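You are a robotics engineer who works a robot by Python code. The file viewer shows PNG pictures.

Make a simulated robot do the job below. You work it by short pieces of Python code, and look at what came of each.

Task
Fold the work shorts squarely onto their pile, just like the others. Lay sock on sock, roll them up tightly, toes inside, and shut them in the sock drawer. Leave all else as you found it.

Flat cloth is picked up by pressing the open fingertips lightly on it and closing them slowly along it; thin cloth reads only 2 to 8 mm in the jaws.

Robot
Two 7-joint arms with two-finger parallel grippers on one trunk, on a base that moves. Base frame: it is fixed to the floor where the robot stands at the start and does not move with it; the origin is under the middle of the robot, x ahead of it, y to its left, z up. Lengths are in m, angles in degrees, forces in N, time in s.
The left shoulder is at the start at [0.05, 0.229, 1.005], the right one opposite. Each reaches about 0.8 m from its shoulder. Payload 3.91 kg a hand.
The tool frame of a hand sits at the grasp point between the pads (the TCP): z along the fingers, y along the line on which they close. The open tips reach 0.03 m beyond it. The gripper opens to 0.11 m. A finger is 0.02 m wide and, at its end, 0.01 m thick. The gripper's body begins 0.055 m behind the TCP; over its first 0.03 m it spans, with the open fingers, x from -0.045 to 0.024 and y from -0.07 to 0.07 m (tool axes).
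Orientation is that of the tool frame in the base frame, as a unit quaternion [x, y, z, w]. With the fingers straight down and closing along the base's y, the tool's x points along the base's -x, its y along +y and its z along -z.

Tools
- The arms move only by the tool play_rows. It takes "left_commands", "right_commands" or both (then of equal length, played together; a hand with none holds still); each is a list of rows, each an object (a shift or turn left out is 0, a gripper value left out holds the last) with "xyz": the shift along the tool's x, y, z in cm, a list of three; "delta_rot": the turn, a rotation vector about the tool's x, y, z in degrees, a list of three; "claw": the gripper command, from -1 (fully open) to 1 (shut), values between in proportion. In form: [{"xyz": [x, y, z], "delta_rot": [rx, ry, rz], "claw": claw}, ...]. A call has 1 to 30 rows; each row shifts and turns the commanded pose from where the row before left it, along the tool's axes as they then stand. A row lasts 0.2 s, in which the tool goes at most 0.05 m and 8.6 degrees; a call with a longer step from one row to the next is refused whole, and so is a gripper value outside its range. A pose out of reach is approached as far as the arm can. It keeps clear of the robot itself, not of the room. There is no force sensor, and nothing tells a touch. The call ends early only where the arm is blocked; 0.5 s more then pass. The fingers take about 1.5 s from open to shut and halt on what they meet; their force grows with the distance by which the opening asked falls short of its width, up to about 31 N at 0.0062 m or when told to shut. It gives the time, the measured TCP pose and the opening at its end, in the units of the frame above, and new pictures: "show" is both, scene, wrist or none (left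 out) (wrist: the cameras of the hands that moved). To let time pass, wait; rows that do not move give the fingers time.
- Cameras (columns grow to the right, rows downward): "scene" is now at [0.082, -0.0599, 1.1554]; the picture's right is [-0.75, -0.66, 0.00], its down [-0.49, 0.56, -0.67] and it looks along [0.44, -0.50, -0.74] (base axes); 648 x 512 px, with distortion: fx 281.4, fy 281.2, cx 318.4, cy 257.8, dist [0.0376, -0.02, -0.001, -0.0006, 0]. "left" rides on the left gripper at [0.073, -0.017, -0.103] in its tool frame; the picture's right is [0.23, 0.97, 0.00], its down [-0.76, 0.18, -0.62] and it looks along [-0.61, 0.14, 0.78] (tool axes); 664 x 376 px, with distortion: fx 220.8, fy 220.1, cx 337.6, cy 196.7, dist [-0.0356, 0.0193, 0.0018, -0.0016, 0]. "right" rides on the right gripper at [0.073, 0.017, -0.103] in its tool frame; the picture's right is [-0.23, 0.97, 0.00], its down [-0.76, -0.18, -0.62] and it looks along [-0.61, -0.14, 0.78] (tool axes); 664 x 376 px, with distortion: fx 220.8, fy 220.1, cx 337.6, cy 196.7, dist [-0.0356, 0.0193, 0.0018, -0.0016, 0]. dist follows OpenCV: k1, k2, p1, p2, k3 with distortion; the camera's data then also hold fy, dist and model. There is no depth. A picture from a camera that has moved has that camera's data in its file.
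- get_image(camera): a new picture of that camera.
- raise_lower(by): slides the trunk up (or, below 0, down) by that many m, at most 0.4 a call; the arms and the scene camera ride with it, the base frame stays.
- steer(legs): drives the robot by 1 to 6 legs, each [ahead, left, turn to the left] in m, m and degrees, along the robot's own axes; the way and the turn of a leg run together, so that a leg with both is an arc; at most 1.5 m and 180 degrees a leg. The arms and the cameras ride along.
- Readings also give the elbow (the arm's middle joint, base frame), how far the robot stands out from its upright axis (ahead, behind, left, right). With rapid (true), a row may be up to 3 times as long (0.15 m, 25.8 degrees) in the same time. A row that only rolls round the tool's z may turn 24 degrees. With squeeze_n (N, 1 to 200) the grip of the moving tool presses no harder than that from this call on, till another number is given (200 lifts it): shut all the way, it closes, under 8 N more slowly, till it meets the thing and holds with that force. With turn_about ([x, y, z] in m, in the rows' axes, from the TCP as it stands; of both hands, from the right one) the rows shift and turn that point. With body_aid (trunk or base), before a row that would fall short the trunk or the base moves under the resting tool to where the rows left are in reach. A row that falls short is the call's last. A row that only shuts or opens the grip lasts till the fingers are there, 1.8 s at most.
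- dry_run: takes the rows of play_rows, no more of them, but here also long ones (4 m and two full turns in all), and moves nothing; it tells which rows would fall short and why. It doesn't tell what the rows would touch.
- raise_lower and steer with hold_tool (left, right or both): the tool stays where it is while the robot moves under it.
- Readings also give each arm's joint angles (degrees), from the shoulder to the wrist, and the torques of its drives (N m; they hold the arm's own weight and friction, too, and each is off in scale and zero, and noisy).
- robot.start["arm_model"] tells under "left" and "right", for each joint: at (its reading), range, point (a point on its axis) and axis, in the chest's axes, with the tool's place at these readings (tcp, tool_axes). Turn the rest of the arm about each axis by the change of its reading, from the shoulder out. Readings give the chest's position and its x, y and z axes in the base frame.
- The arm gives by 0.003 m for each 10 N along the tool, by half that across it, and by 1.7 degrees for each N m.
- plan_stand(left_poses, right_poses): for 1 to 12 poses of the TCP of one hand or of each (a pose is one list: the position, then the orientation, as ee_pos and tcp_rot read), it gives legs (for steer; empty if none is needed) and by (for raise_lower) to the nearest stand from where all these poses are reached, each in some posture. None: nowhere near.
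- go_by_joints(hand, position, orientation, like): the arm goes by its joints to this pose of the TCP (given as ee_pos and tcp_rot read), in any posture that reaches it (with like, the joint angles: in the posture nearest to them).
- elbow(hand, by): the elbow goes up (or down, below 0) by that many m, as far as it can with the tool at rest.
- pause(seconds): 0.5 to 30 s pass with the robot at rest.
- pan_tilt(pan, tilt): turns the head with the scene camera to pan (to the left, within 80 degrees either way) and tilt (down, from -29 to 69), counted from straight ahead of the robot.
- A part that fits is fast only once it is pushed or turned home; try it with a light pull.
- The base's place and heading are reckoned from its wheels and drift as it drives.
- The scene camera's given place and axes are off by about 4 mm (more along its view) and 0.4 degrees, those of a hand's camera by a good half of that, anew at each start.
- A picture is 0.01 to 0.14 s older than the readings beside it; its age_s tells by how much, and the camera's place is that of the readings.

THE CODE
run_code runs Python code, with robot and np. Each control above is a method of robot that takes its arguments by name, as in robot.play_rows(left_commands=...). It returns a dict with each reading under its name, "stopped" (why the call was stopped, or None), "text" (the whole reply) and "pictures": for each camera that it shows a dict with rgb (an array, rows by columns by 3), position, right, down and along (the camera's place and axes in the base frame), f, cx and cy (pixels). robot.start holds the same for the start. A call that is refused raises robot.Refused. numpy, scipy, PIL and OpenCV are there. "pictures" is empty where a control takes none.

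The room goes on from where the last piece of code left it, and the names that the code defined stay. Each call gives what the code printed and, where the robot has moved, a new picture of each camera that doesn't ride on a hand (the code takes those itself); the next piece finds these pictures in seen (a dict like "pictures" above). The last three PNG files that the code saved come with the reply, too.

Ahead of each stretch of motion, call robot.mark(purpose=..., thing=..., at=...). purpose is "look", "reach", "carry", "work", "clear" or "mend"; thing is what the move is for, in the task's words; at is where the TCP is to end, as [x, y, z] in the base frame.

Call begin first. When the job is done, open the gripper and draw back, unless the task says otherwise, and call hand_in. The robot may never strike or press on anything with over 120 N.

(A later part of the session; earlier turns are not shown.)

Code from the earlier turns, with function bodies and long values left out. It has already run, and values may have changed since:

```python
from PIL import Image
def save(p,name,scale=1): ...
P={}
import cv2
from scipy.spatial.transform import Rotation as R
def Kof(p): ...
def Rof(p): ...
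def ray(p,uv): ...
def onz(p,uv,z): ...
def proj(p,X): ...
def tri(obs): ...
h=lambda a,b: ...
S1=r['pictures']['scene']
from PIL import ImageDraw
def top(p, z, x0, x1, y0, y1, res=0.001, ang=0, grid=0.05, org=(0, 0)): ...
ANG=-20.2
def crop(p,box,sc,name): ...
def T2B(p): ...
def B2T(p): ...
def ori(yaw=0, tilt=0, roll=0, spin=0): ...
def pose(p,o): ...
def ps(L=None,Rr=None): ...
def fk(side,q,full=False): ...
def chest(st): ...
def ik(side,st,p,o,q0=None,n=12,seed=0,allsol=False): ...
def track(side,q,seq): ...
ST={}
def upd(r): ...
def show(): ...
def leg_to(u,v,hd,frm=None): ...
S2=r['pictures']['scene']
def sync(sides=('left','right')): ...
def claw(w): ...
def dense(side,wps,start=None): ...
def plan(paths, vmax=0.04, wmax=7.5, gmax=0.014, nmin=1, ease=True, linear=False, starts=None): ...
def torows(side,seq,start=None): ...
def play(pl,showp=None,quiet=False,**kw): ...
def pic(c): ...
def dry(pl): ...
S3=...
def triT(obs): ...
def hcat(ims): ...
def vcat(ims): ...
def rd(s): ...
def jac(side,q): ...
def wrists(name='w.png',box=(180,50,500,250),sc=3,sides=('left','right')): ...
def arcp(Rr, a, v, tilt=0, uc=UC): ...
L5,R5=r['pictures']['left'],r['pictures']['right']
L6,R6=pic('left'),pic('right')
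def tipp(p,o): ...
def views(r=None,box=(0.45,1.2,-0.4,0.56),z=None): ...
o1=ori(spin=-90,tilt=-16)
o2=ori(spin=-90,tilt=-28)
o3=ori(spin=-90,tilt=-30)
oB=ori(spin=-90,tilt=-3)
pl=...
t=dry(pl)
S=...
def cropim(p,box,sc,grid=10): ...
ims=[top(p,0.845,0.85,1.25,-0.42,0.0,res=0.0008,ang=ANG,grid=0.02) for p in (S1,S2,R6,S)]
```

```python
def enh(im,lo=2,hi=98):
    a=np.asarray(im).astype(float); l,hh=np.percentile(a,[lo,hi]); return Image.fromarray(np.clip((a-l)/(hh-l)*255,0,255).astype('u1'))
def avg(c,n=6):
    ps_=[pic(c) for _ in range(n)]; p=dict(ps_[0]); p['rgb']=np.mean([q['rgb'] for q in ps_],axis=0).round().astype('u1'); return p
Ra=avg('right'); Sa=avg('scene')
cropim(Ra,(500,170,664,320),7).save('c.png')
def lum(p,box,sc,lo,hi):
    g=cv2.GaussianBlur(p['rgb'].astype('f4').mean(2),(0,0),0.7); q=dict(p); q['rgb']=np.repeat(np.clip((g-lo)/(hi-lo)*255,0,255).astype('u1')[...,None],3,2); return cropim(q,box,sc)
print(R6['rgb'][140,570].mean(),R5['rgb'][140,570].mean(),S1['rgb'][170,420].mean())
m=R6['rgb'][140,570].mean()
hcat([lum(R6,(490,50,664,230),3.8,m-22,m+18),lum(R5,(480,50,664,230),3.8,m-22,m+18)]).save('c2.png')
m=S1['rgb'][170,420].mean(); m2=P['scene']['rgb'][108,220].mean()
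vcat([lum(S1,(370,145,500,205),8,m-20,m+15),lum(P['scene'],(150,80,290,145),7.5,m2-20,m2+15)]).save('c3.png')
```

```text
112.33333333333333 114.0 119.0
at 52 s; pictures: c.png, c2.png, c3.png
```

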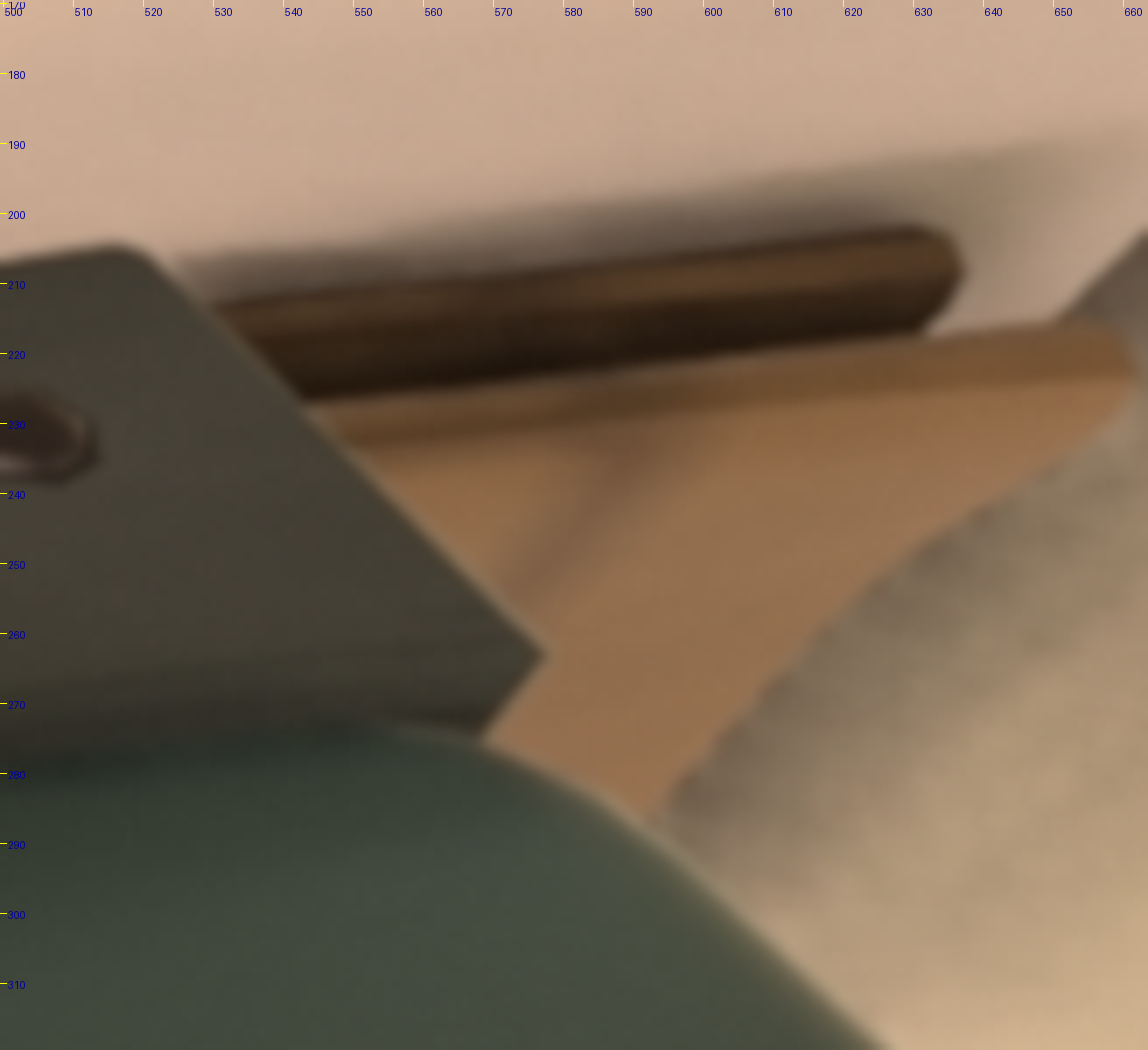

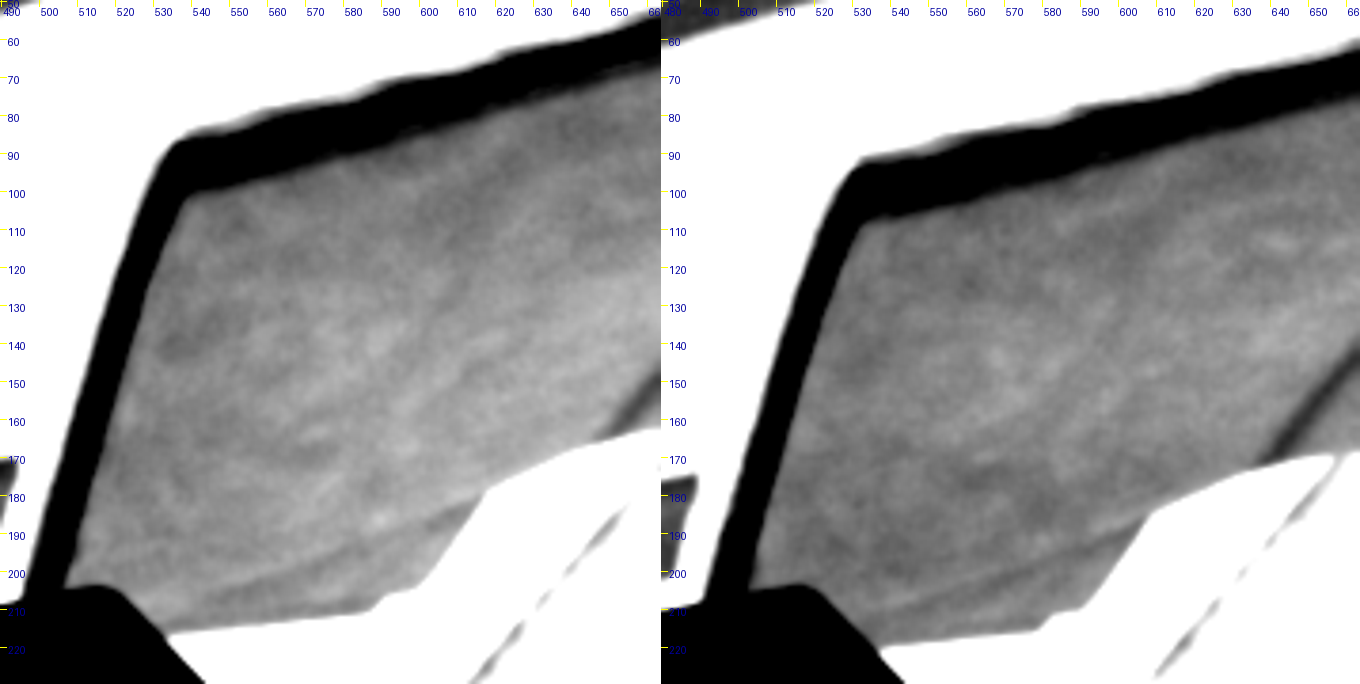

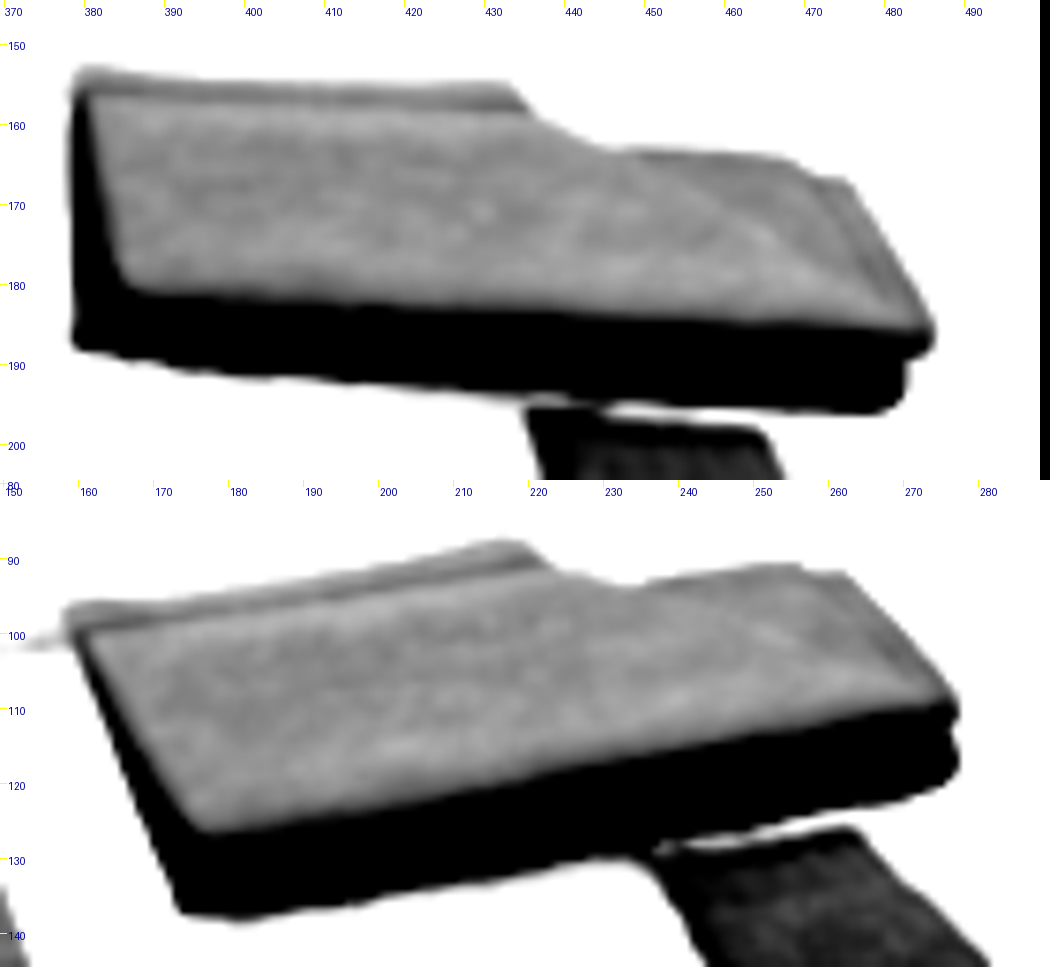

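```python
def onplane(p,uv,axis,val):
    d=B2T(ray(p,uv)); o=B2T(p['position']); return o+d*((val-o[axis])/d[:,axis])[:,None]
print(B2T(Ra['position']))
for v in(-0.035,-0.045):
    print(v); print(onplane(Ra,[(630,202),(637,208),(632,216),(655,215),(662,222),(585,232),(530,213),(543,227),(552,236)],1,v))
print('waist far-left top',triT([(Ra,(660,224)),(Sa,h(1053,425))]),triT([(Ra,(660,224)),(S1,(379.5,152.5))]),triT([(Ra,(660,224)),(S3,h(791,306))]))
print('hem corner',triT([(R6,(587,211)),(S1,(476,166.5))]),triT([(R6,(599,205)),(S1,(468.5,164))]))
print('junction',triT([(R6,(618,179)),(S1,(445,162))]),triT([(Sa,h(1270,497)),(S1,(445,162))]))
cropim(Sa,(505,200,648,330),8).save('c.png')
```

```text
[0.9759 0.1301 0.9772]
-0.035
[[ 1.1737 -0.035   0.8298]
 [ 1.1721 -0.035   0.8367]
 [ 1.1632 -0.035   0.8441]
 [ 1.175  -0.035   0.8449]
 [ 1.1726 -0.035   0.8517]
 [ 1.1264 -0.035   0.8554]
 [ 1.1036 -0.035   0.8302]
 [ 1.1037 -0.035   0.8469]
 [ 1.1042 -0.035   0.8565]]
-0.045
[[ 1.1857 -0.045   0.8208]
 [ 1.184  -0.045   0.8282]
 [ 1.1746 -0.045   0.8361]
 [ 1.1871 -0.045   0.8369]
 [ 1.1845 -0.045   0.8441]
 [ 1.1356 -0.045   0.8481]
 [ 1.1113 -0.045   0.8213]
 [ 1.1114 -0.045   0.839 ]
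 [ 1.1119 -0.045   0.8491]]
waist far-left top (array([ 1.1915, -0.055 ,  0.8319]), array([6.7, 6.7])) (array([ 1.192 , -0.0529,  0.8354]), array([3.8, 3.8])) (array([ 1.2068, -0.0661,  0.8247]), array([4.7, 4.7]))
hem corner (array([ 1.1324, -0.3758,  0.818 ]), array([2.3, 2.3])) (array([ 1.1438, -0.3539,  0.8221]), array([2.9, 2.9]))
junction (array([ 1.1386, -0.2742,  0.8268]), array([2.3, 2.3])) (array([ 1.1006, -0.2623,  0.8386]), array([0.9, 0.9]))
at 52 s; pictures: c.png
```

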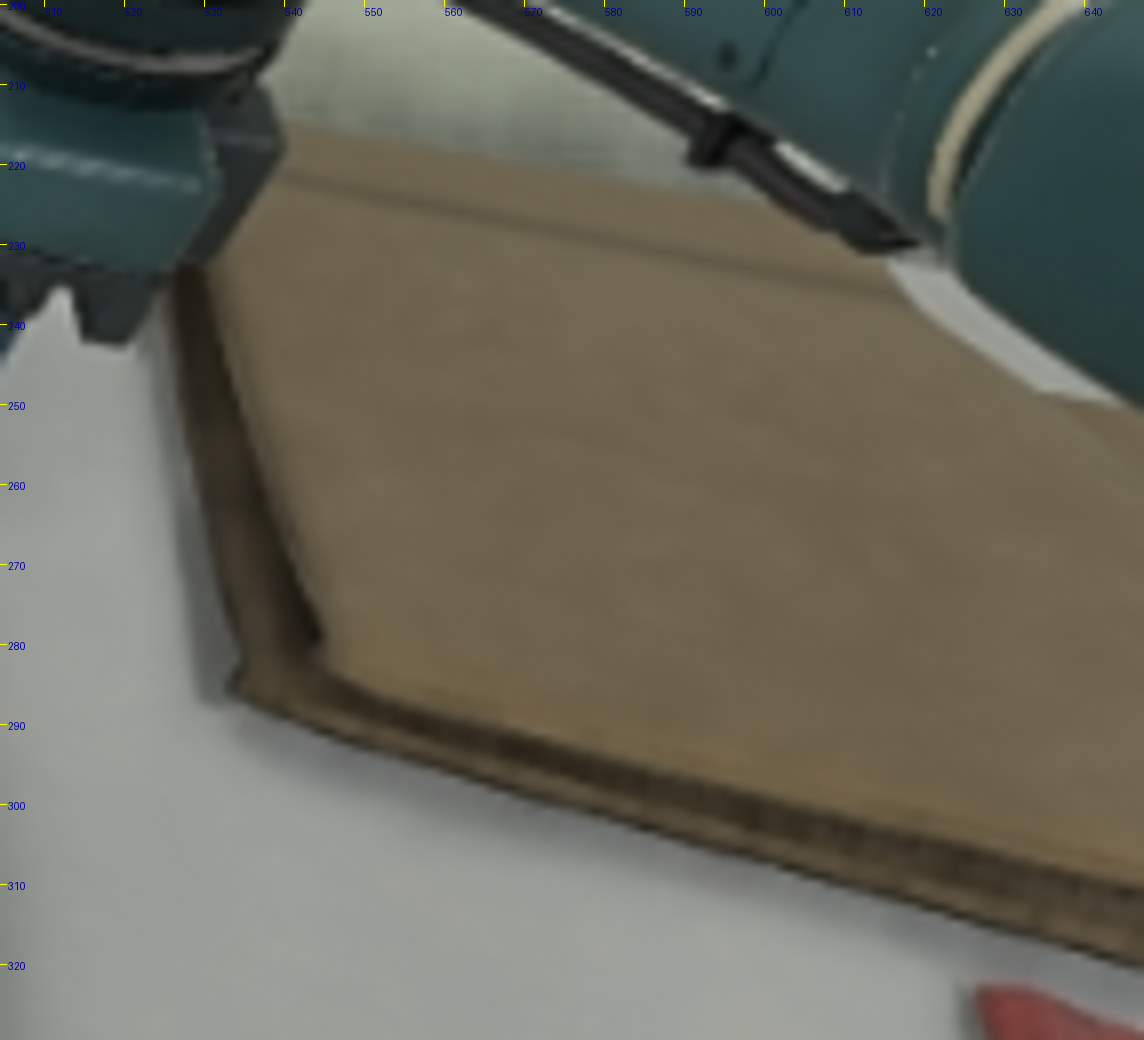

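```python
qL=np.array(ST['left_joint angles']);qR=np.array(ST['right_joint angles'])
Bs=(0.28,0.202,11.8,1.135); Cs=(0.315,-0.17,0,1.135)
def pair(c,yaw,z,tilt,half=0.11,sR=-180):
    d=np.array([np.cos(np.radians(yaw)),np.sin(np.radians(yaw)),0]); c=np.array([c[0],c[1],z])
    # yaw 0: left hand near, right hand far; tilt about the fold line, toward the waist side
    return (c-half*d,ori(yaw=yaw,roll=tilt,spin=0)),(c+half*d,ori(yaw=yaw,roll=tilt,spin=sR))
for sR in(-180,0):
    seq=[(Bs,pair((0.75,0.228),0,0.86,0,sR=sR)),(Bs,pair((0.75,0.228),0,1.0,0,sR=sR)),(Bs,pair((0.75,0.228),0,1.12,0,sR=sR)),(Bs,pair((0.76,0.22),-45,1.14,20,sR=sR)),(Bs,pair((0.8,0.22),-78,1.14,45,sR=sR)),(Cs,pair((0.85,-0.17),-90,1.14,45,sR=sR)),(Cs,pair((1.11,-0.18),-90,1.10,65,sR=sR)),(Cs,pair((1.0,-0.18),-90,0.98,60,sR=sR)),(Cs,pair((0.91,-0.18),-90,0.885,58,sR=sR))]
    if sR==-180: track('left',qL,[(Bs,[0.72,0.35,0.9],ori(spin=-45))]+[(s,*p[0]) for s,p in seq])
    track('right',qR,[(Bs,[0.9,0.15,0.9],ori(spin=(-90+sR)/2))]+[(s,*p[1]) for s,p in seq])
def psr(L,Rr):
    r=ps(L,Rr); x,y,hd=ST['robot x, y, heading']
    if r['legs'] is None: return None
    p=np.array([x,y,0.])
    for a,l,t in r['legs']:
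        p=p+R.from_euler('z',hd,degrees=True).apply([a,l,0]); hd+=t
    return B2T(p)[:2],hd-ANG,r['by']
for u in(1.05,1.08,1.10,1.12,1.14,1.16):
    a,b=pair((u,-0.18),-90,1.10,65); print(u,psr([pose(*a)],[pose(*b)]))
```

```text
left [0.72 0.35 0.9 ] err 0.0 [  92.   22. -101.   93.   91.  -80.   14.] [0.55 0.59 1.14]
left [0.64 0.23 0.86] err 0.0 [  86.    7. -102.  100.   84.  -79.   82.] [0.58 0.52 1.11]
left [0.64 0.23 1.  ] err 0.0 [109.   7. -98. 101. 107. -81.  79.] [0.57 0.52 1.23]
left [0.64 0.23 1.12] err 0.0 [125.   7. -96.  93. 125. -88.  71.] [0.53 0.51 1.31]
left [0.68 0.3  1.14] err 0.0 [ 135.   10. -106.   96.  115.  -88.   21.] [0.49 0.51 1.35]
left [0.78 0.33 1.14] err 0.0 [ 124.   19. -102.  103.   76.  -77.   -3.] [0.51 0.57 1.3 ]
left [ 0.85 -0.06  1.14] err 0.0 [119.  34. -99. 107.  72. -77. -14.] [0.6  0.22 1.26]
left [ 1.11 -0.07  1.1 ] err 0.0 [ 96.   6. -95.  39.  50. -41. -36.] [0.67 0.07 1.17]
left [ 1.   -0.07  0.98] err 0.0 [ 84.  24. -91.  81.  27. -59. -14.] [0.65 0.17 1.1 ]
left [ 0.91 -0.07  0.88] err 0.0 [ 69.  30. -91.  98.  12. -68.  -4.] [0.62 0.2  1.04]
right [0.9  0.15 0.9 ] err 0.0 [  91.   23. -101.   59.  -84.   81.    2.] [ 0.68 -0.05  1.13]
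right [0.86 0.23 0.86] err 0.0 [ 86.  15. -99.  61. -89.  79.  58.] [ 0.69 -0.01  1.11]
right [0.86 0.23 1.  ] err 0.0 [ 104.   15. -106.   62.  -72.   86.   57.] [ 0.68 -0.01  1.2 ]
right [0.86 0.23 1.12] err 0.0 [ 119.    9. -114.   51.  -56.   94.   49.] [0.65 0.01 1.28]
right [0.84 0.14 1.14] err 0.0 [ 121.   40. -102.   88.  -71.   80.  104.] [ 0.62 -0.15  1.26]
right [0.82 0.11 1.14] err 0.0 [ 100.   51.  -74.  116. -115.   88.  152.] [ 0.63 -0.19  1.18]
right [ 0.85 -0.28  1.14] err 0.0 [  93.   32.  -67.  107. -124.   98.  156.] [ 0.64 -0.55  1.16]
right [ 1.11 -0.29  1.1 ] err 0.0 [  95.   10.  -93.   41. -131.   42.  142.] [ 0.67 -0.43  1.16]
right [ 1.   -0.29  0.98] err 0.0 [  76.   27.  -80.   82. -156.   60.  158.] [ 0.64 -0.52  1.07]
right [ 0.91 -0.29  0.88] err 16.7 [  70.   34.  -88.   98. -163.   65.  171.] [ 0.62 -0.55  1.04]
right [0.9  0.15 0.9 ] err 0.0 [  90.   23. -100.   59.  -84.   81.  -88.] [ 0.68 -0.05  1.13]
right [0.86 0.23 0.86] err 0.0 [  85.   15.  -99.   61.  -89.   79. -122.] [ 0.69 -0.01  1.11]
right [0.86 0.23 1.  ] err 0.0 [ 104.   15. -105.   62.  -73.   86. -123.] [ 0.68 -0.01  1.2 ]
right [0.86 0.23 1.12] err 0.0 [ 119.    9. -113.   51.  -57.   95. -131.] [0.65 0.01 1.28]
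right [0.84 0.14 1.14] err 0.0 [ 121.   40. -102.   88.  -71.   80.  -76.] [ 0.62 -0.15  1.26]
right [0.82 0.11 1.14] err 0.0 [ 119.   51.  -98.  116. -108.   77.  -23.] [ 0.6  -0.2   1.23]
right [ 0.85 -0.28  1.14] err 0.0 [ 119.   34.  -99.  107. -108.   77.  -14.] [ 0.6  -0.56  1.26]
right [ 1.11 -0.29  1.1 ] err 0.0 [ 100.    9. -106.   41. -122.   38.  -33.] [ 0.67 -0.43  1.18]
right [ 1.   -0.29  0.98] err 0.0 [ 100.   23. -117.   82. -144.   49.    3.] [ 0.65 -0.51  1.18]
right [ 0.91 -0.29  0.88] err 0.1 [  97.   25. -127.   99. -160.   58.   24.] [ 0.65 -0.52  1.16]
1.05 (array([ 0.341 , -0.0918]), -3.1999999999999993, -0.2)
1.08 None
1.1 None
1.12 None
1.14 None
1.16 None
at 52 s; pictures: scene
```

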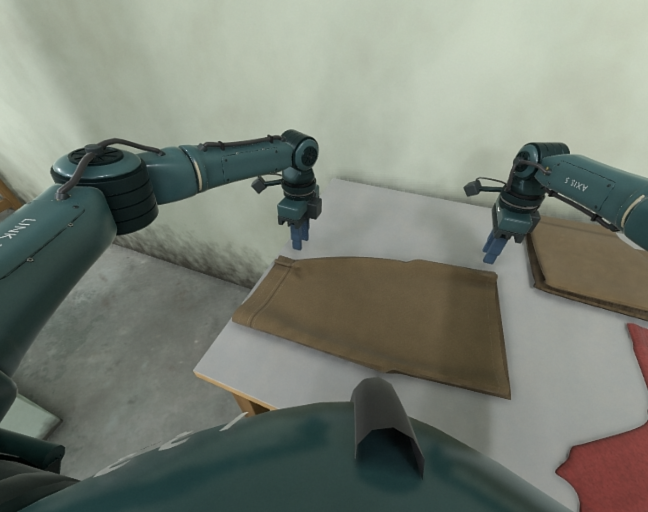

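```python
VF=0.228
pl=plan({'left':[([0.79,0.42,0.915],ori(spin=-72),0.05),([0.66,0.26,0.915],ori(spin=-12),0.085),([0.645,VF,0.872],ori(spin=0),0.088)],
         'right':[([0.93,0.09,0.915],ori(spin=-72),0.05),([0.865,0.21,0.915],ori(spin=-12),0.085),([0.854,VF,0.872],ori(spin=0),0.088)]},vmax=0.035)
t=dry(pl);print(t)
if 'every row' in t:
    robot.mark(purpose="reach",thing="work shorts",at=list(T2B([0.854,VF,0.857])))
    r=play(pl); S,L,Rr=views()
    hcat([top(L,0.831,0.5,0.8,0.1,0.36,res=0.0005,ang=ANG,grid=0.02),top(Rr,0.831,0.7,1.0,0.1,0.36,res=0.0005,ang=ANG,grid=0.02)]).save('t.png')
```

```text
every row is in reach
clock 55.2 stopped None stand [0.2797 0.2019] 11.8 chest z 1.134
left [0.6447 0.228  0.8721] z [ 0.01  0.   -1.  ] y [0. 1. 0.] w 0.0877 q [87.5, 7.3, -100.6, 100.1, 85.3, -79.8, 81.8] el [0.58 0.52 1.12]
right [0.8543 0.228  0.8716] z [ 0.  0. -1.] y [-0.  1.  0.] w 0.0878 q [88.0, 15.3, -101.2, 62.9, -86.3, 78.6, -121.0] el [ 0.69 -0.01  1.12]
left off mm [-0.3  0.   0.1] deg 0.4 tq [15.86, -0.69, 7.4, 1.36, -0.17, 0.08, -0.38]
right off mm [ 0.3  0.  -0.4] deg 0.0 tq [16.49, 1.24, 5.12, -0.29, 0.05, 0.06, 0.2]
at 55 s; pictures: scene, s.png, w.png, t.png
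```

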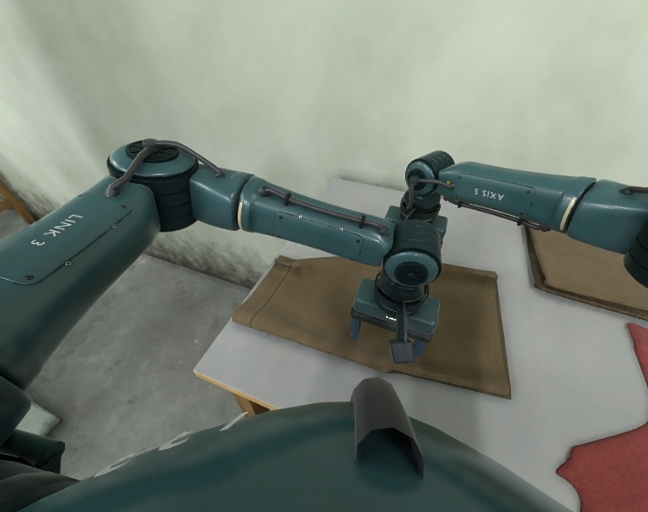

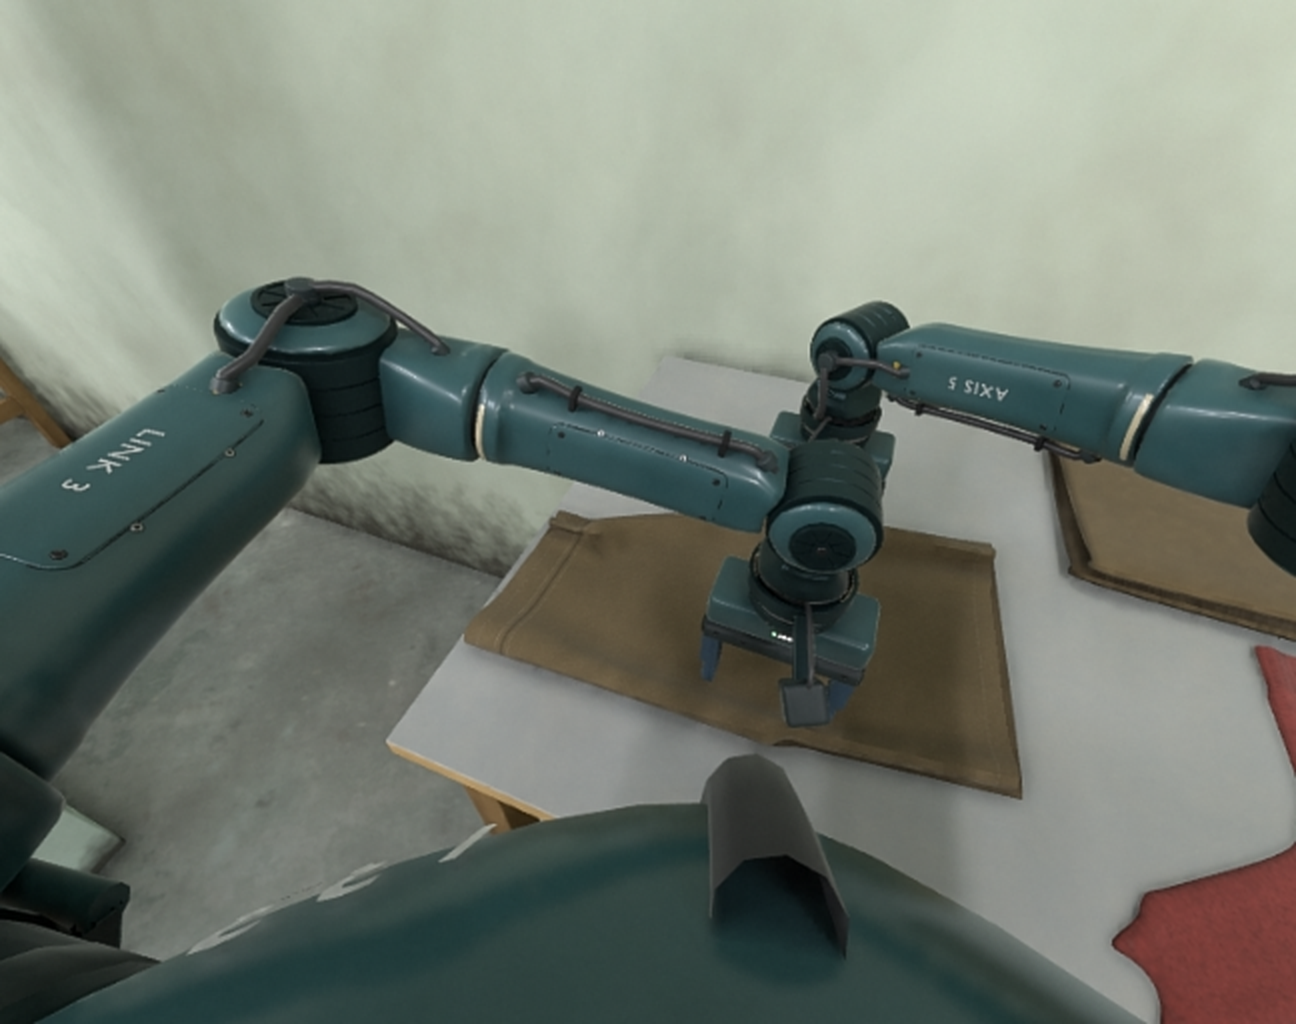

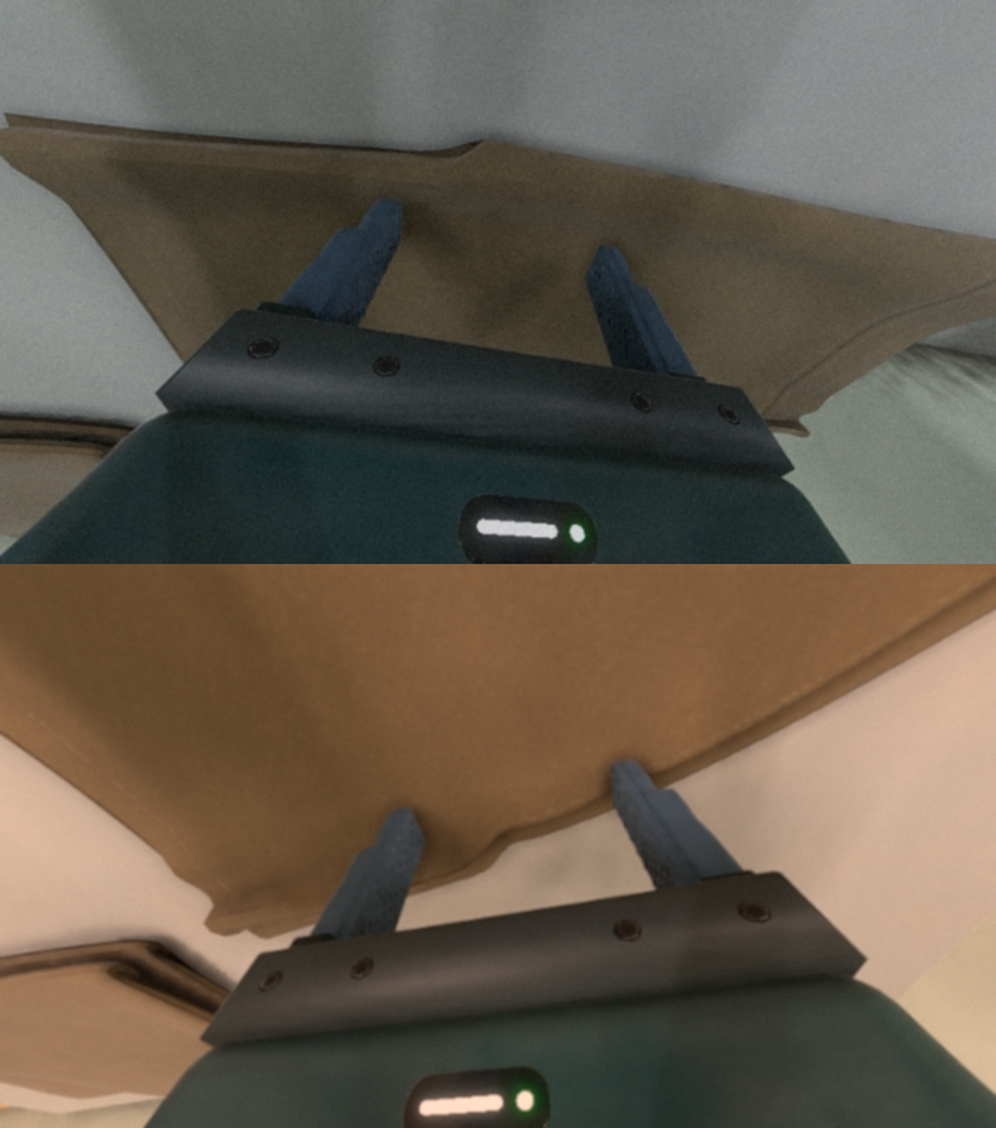

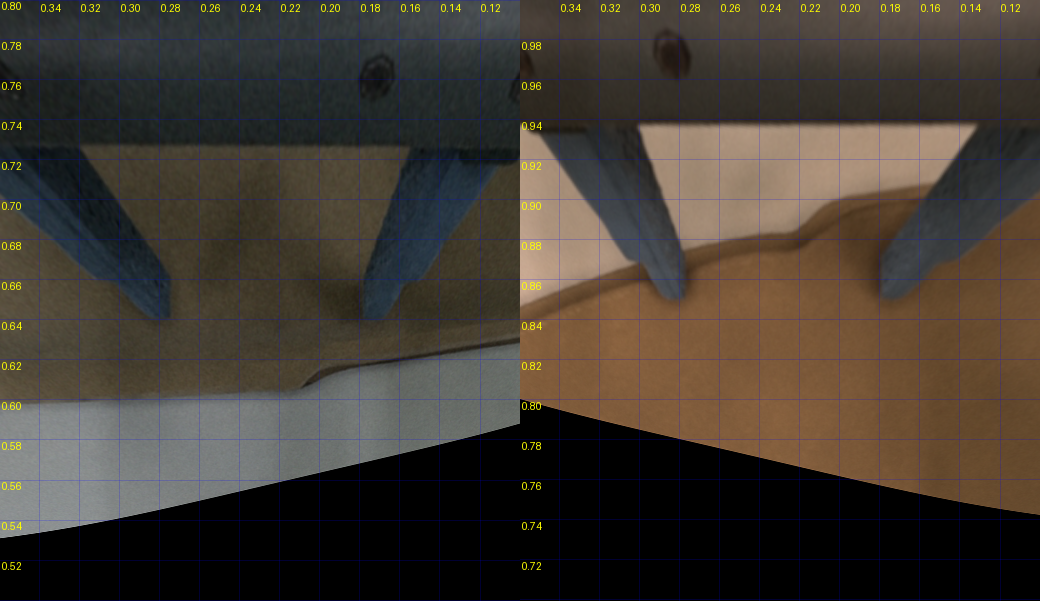

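```python
robot.mark(purpose="work",thing="work shorts",at=list(T2B([0.848,VF,0.856])))
play(plan({'left':[([0.642,VF,0.853],)],'right':[([0.848,VF,0.856],)]},vmax=0.008))
zl=B2T(ST['left_ee_pos'])[2]; zr=B2T(ST['right_ee_pos'])[2]
pl=plan({'left':[([0.642,VF,zl-0.0055],None,0.082),(None,None,0.0)],'right':[([0.848,VF,zr-0.0055],None,0.082),(None,None,0.0)]},gmax=0.006,ease=False,linear=True)
for s in pl: pl[s]+= [pl[s][-1]]
play(pl); S,L,Rr=views()
```

```text
clock 56.3 stopped None stand [0.2798 0.2019] 11.8 chest z 1.1341
left [0.6423 0.2278 0.8546] z [ 0.01  0.   -1.  ] y [-0.  1.  0.] w 0.0877 q [85.7, 7.2, -102.0, 99.9, 83.1, -78.4, 82.3] el [0.58 0.52 1.11]
right [0.8495 0.2285 0.8588] z [ 0.  0. -1.] y [-0.  1.  0.] w 0.0878 q [86.8, 15.5, -101.8, 63.9, -87.3, 77.2, -119.9] el [ 0.69 -0.02  1.11]
left off mm [ 0.3 -0.2  1.6] deg 0.5 tq [14.71, -2.48, 5.17, 1.92, 0.04, -0.05, -0.36]
right off mm [1.5 0.5 2.8] deg 0.3 tq [13.61, 0.78, 3.61, 0.74, 0.33, 0.05, 0.25]
clock 62.6 stopped None stand [0.2797 0.2019] 11.8 chest z 1.134
left [0.6424 0.2284 0.854 ] z [ 0.01  0.   -1.  ] y [-0.  1.  0.] w 0.0081 q [85.5, 7.2, -101.9, 99.7, 83.0, -78.5, 82.1] el [0.58 0.52 1.11]
right [0.848  0.2299 0.8584] z [ 0.  0. -1.] y [0. 1. 0.] w 0.0079 q [86.8, 15.4, -101.7, 63.9, -87.4, 77.2, -119.7] el [ 0.69 -0.01  1.11]
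left off mm [0.4 0.4 4.9] deg 0.5 tq [10.22, -2.88, 3.35, 2.07, 0.21, 0.45, -0.42]
right off mm [-0.   1.9  5.1] deg 0.2 tq [11.94, 1.41, 2.47, 0.2, 0.04, 0.24, 0.17]
at 63 s; pictures: scene, s.png, w.png, t.png
```

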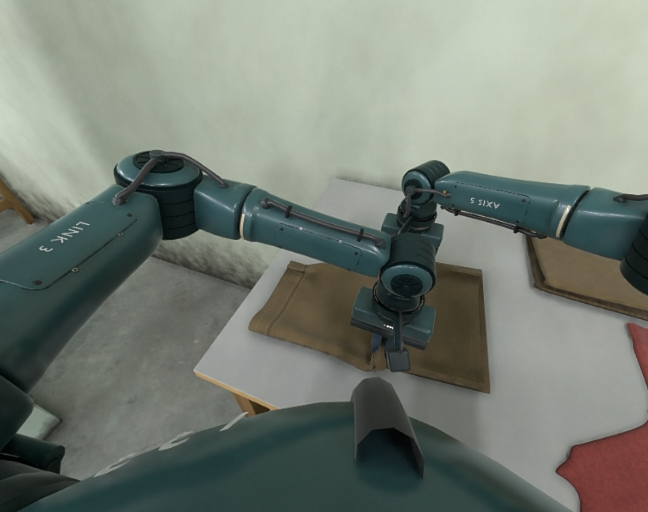

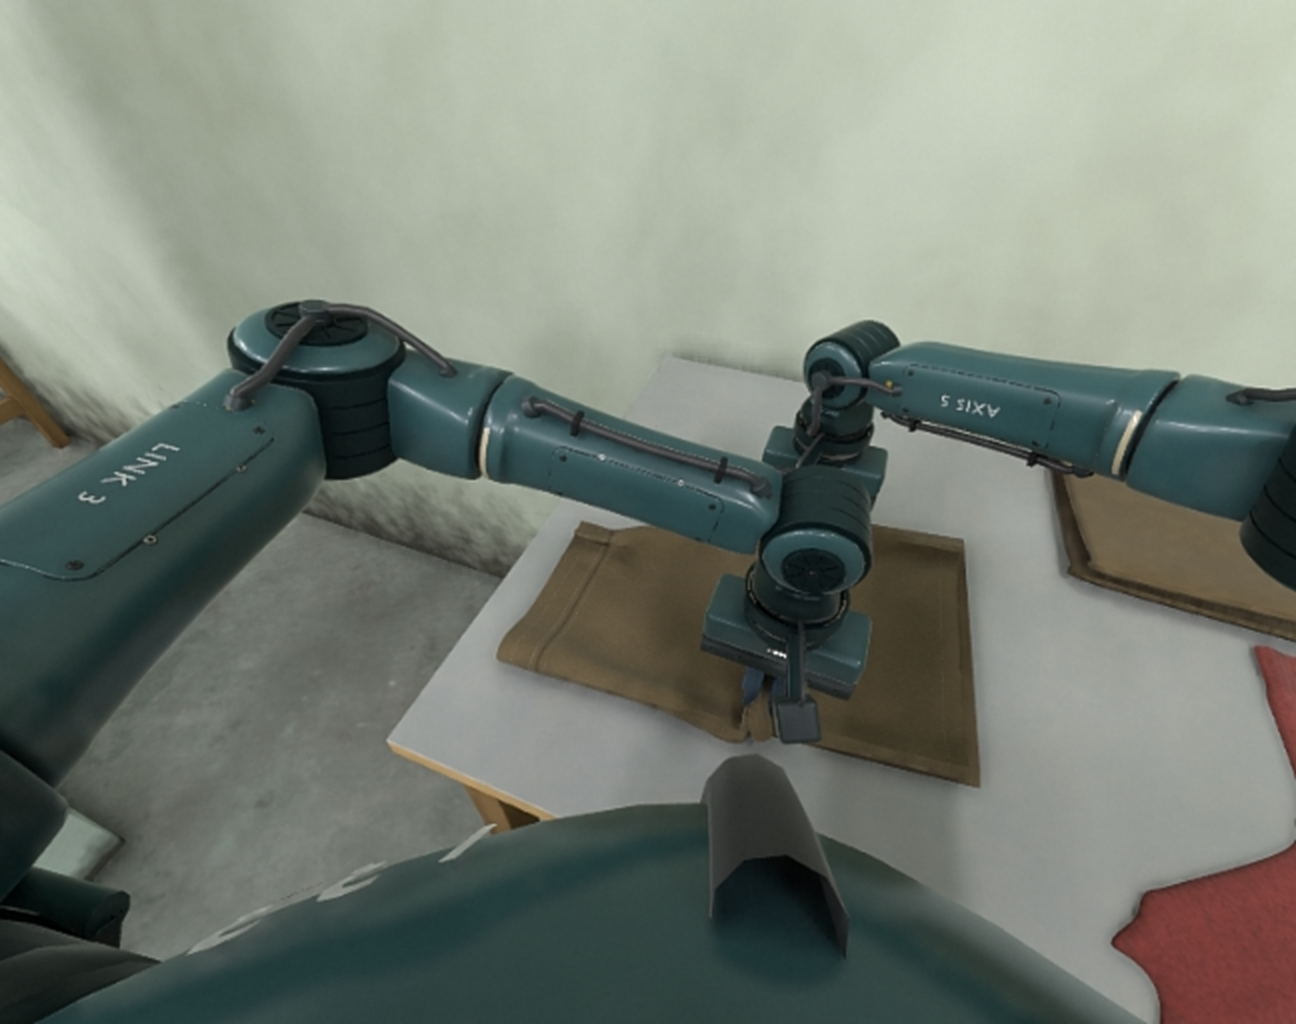

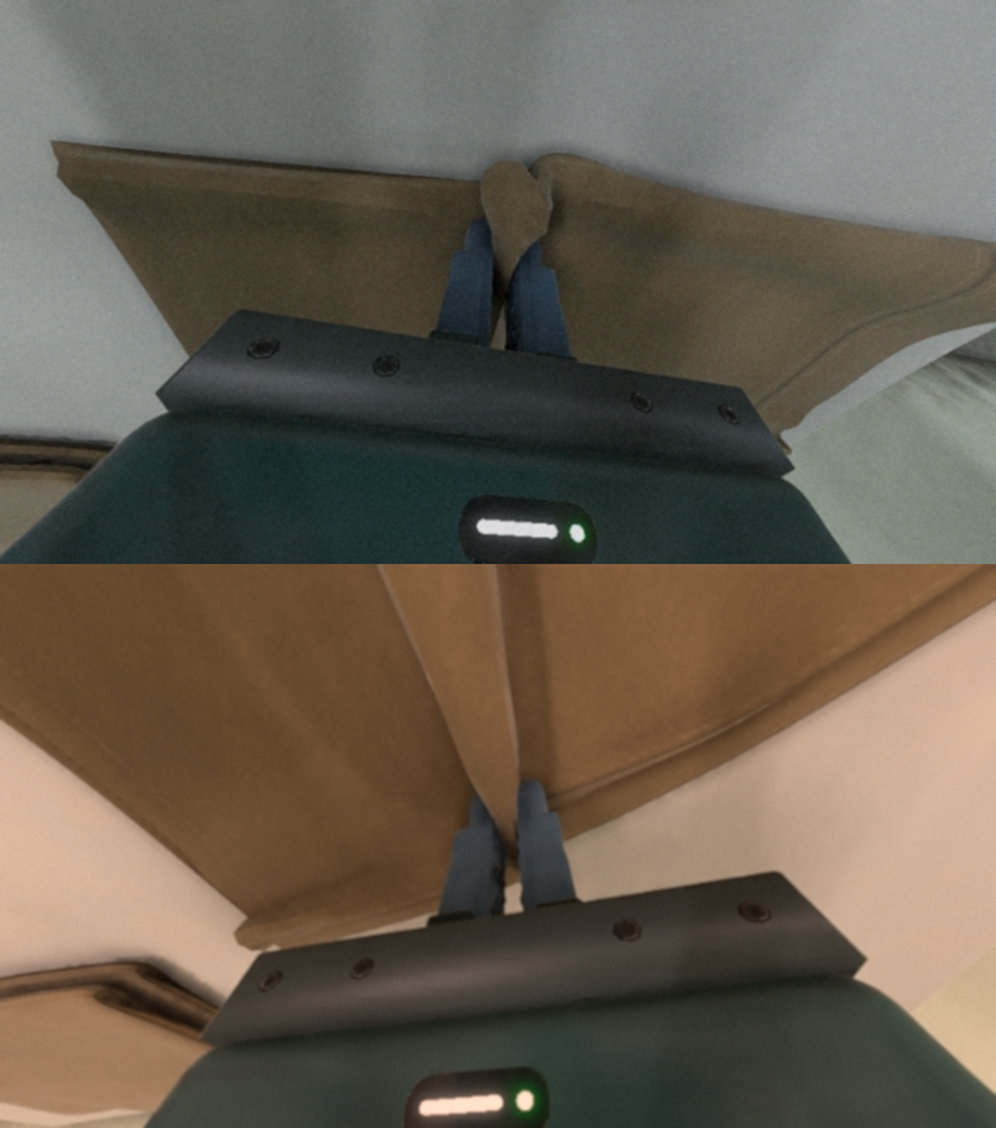

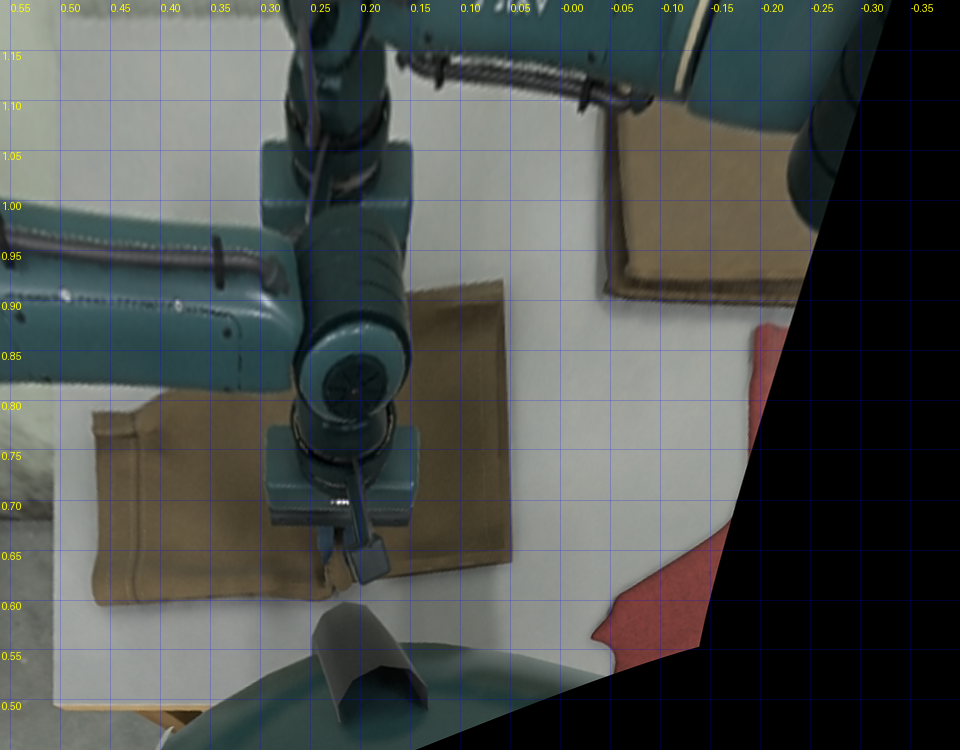

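```python
robot.mark(purpose="carry",thing="work shorts",at=list(T2B([0.848,VF,1.115])))
pl=plan({'left':[([0.642,VF,0.95],)],'right':[([0.848,VF,0.95],)]},vmax=0.015)
play(pl); S,L,Rr=views()
```

```text
clock 64.4 stopped None stand [0.2797 0.2019] 11.8 chest z 1.1376
left [0.6417 0.2282 0.9501] z [ 0. -0. -1.] y [ 0.  1. -0.] w 0.0077 q [94.0, 8.4, -93.4, 102.3, 93.2, -86.3, 82.0] el [0.58 0.52 1.16]
right [0.8476 0.2286 0.9505] z [-0. -0. -1.] y [ 0.  1. -0.] w 0.0077 q [94.5, 16.9, -97.5, 66.8, -83.6, 86.2, -119.0] el [ 0.68 -0.02  1.16]
left off mm [-0.3  0.2  0.1] deg 0.1 tq [16.42, -1.54, 7.75, 0.55, 0.03, 0.08, -0.36]
right off mm [-0.4  0.6  0.5] deg 0.3 tq [17.27, 0.96, 5.78, -1.06, -0.13, -0.01, 0.12]
at 65 s; pictures: scene, s.png, w.png, t.png
```

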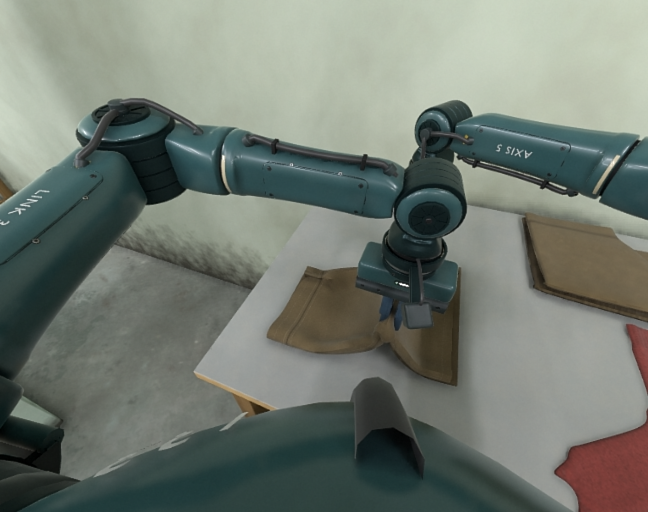

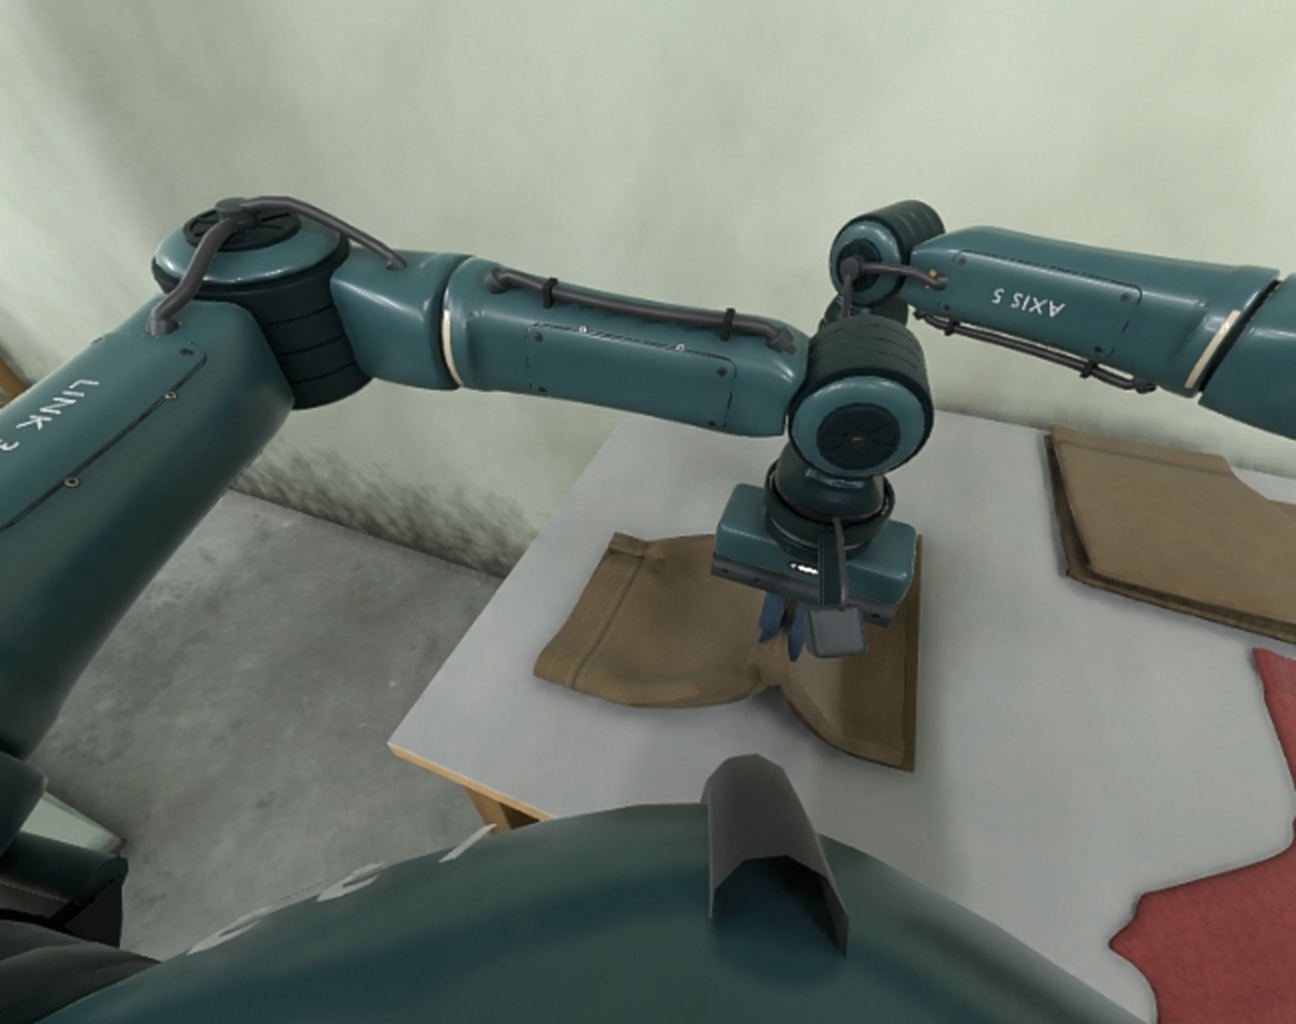

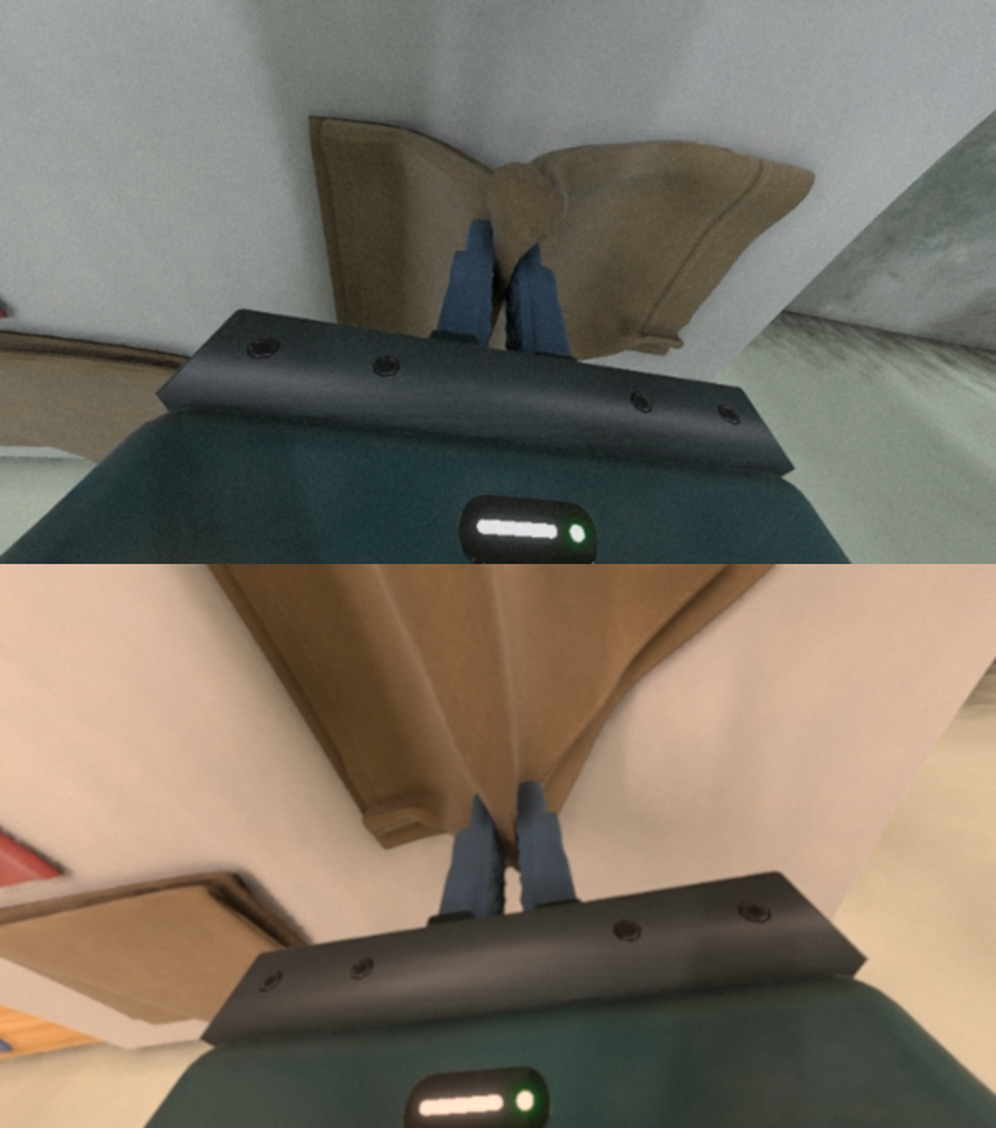

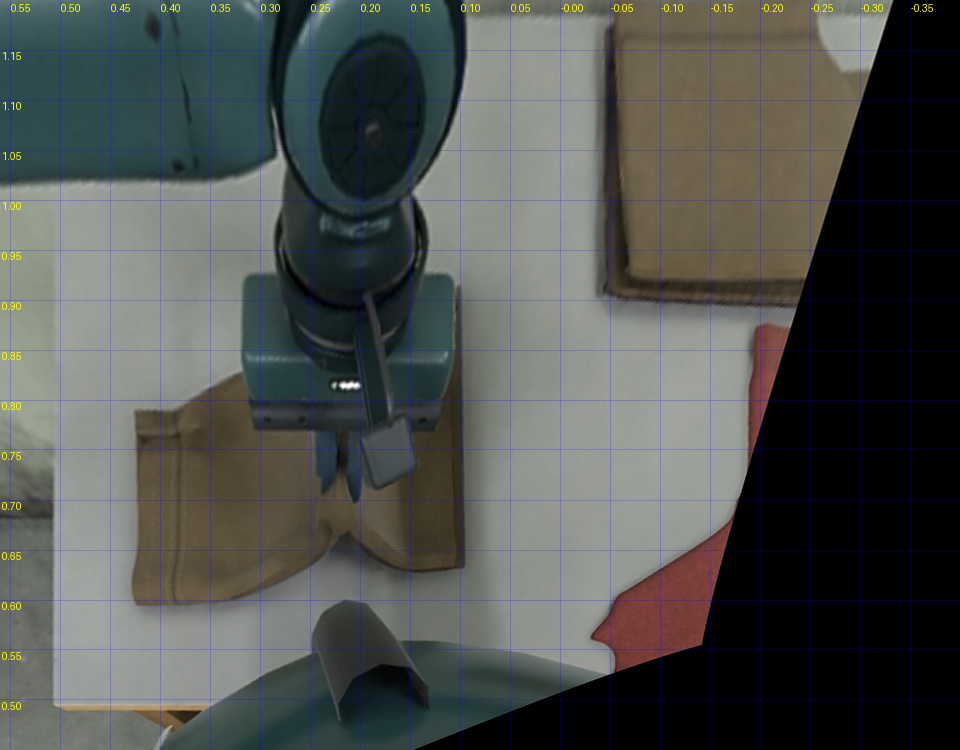

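```python
HALF=0.103
def pairT(c,yaw,z,tilt,half=None):   # c,z: finger tips
    half=half or HALF
    d=np.array([np.cos(np.radians(yaw)),np.sin(np.radians(yaw)),0]); c=np.array([c[0],c[1],z]); o=ori(yaw=yaw,roll=tilt)
    return tipp(c-half*d,o),tipp(c+half*d,o)
def pairplan(keys,**kw):
    ks=np.array(keys,float); seq=[]
    for a,b in zip(ks[:-1],ks[1:]):
        n=max(1,int(abs(b[2]-a[2])/10))
        for f in np.arange(1,n+1)/n:
            k=a+(b-a)*f; seq.append(pairT(k[:2],k[2],k[3],k[4]))
    return plan({'left':[s[0] for s in seq],'right':[s[1] for s in seq]},**kw)
pl=pairplan([(0.745,VF,0,0.92,0),(0.745,VF,0,1.075,0),(0.755,0.24,-15,1.11,3),(0.81,0.29,-78.2,1.115,35)],vmax=0.022,wmax=5)
t=dry(pl);print(len(pl['left']),t)
if 'every row' in t:
    robot.mark(purpose="carry",thing="work shorts",at=list(T2B(pl['right'][-1][0])))
    play(pl); S,L,Rr=views()
```

```text
25 every row is in reach
clock 69.9 stopped None stand [0.2797 0.2019] 11.8 chest z 1.1343
left [0.7724 0.3871 1.14  ] z [ 0.56  0.12 -0.82] y [0.8  0.16 0.57] w 0.0077 q [117.3, 28.8, -94.0, 100.4, 82.0, -83.8, -17.7] el [0.5  0.61 1.26]
right [0.815  0.1863 1.1397] z [ 0.56  0.12 -0.82] y [0.81 0.17 0.57] w 0.0077 q [119.4, 35.2, -96.8, 103.1, -96.4, 81.2, -21.4] el [ 0.63 -0.13  1.26]
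left off mm [ 0.3 -0.2  0.4] deg 0.2 tq [17.01, -1.04, 6.25, -1.24, -1.18, 0.3, -0.36]
right off mm [0.8 0.6 0.1] deg 0.3 tq [13.06, 0.4, 6.38, -2.88, -0.57, -0.21, 0.19]
at 70 s; pictures: scene, s.png, w.png, t.png
```

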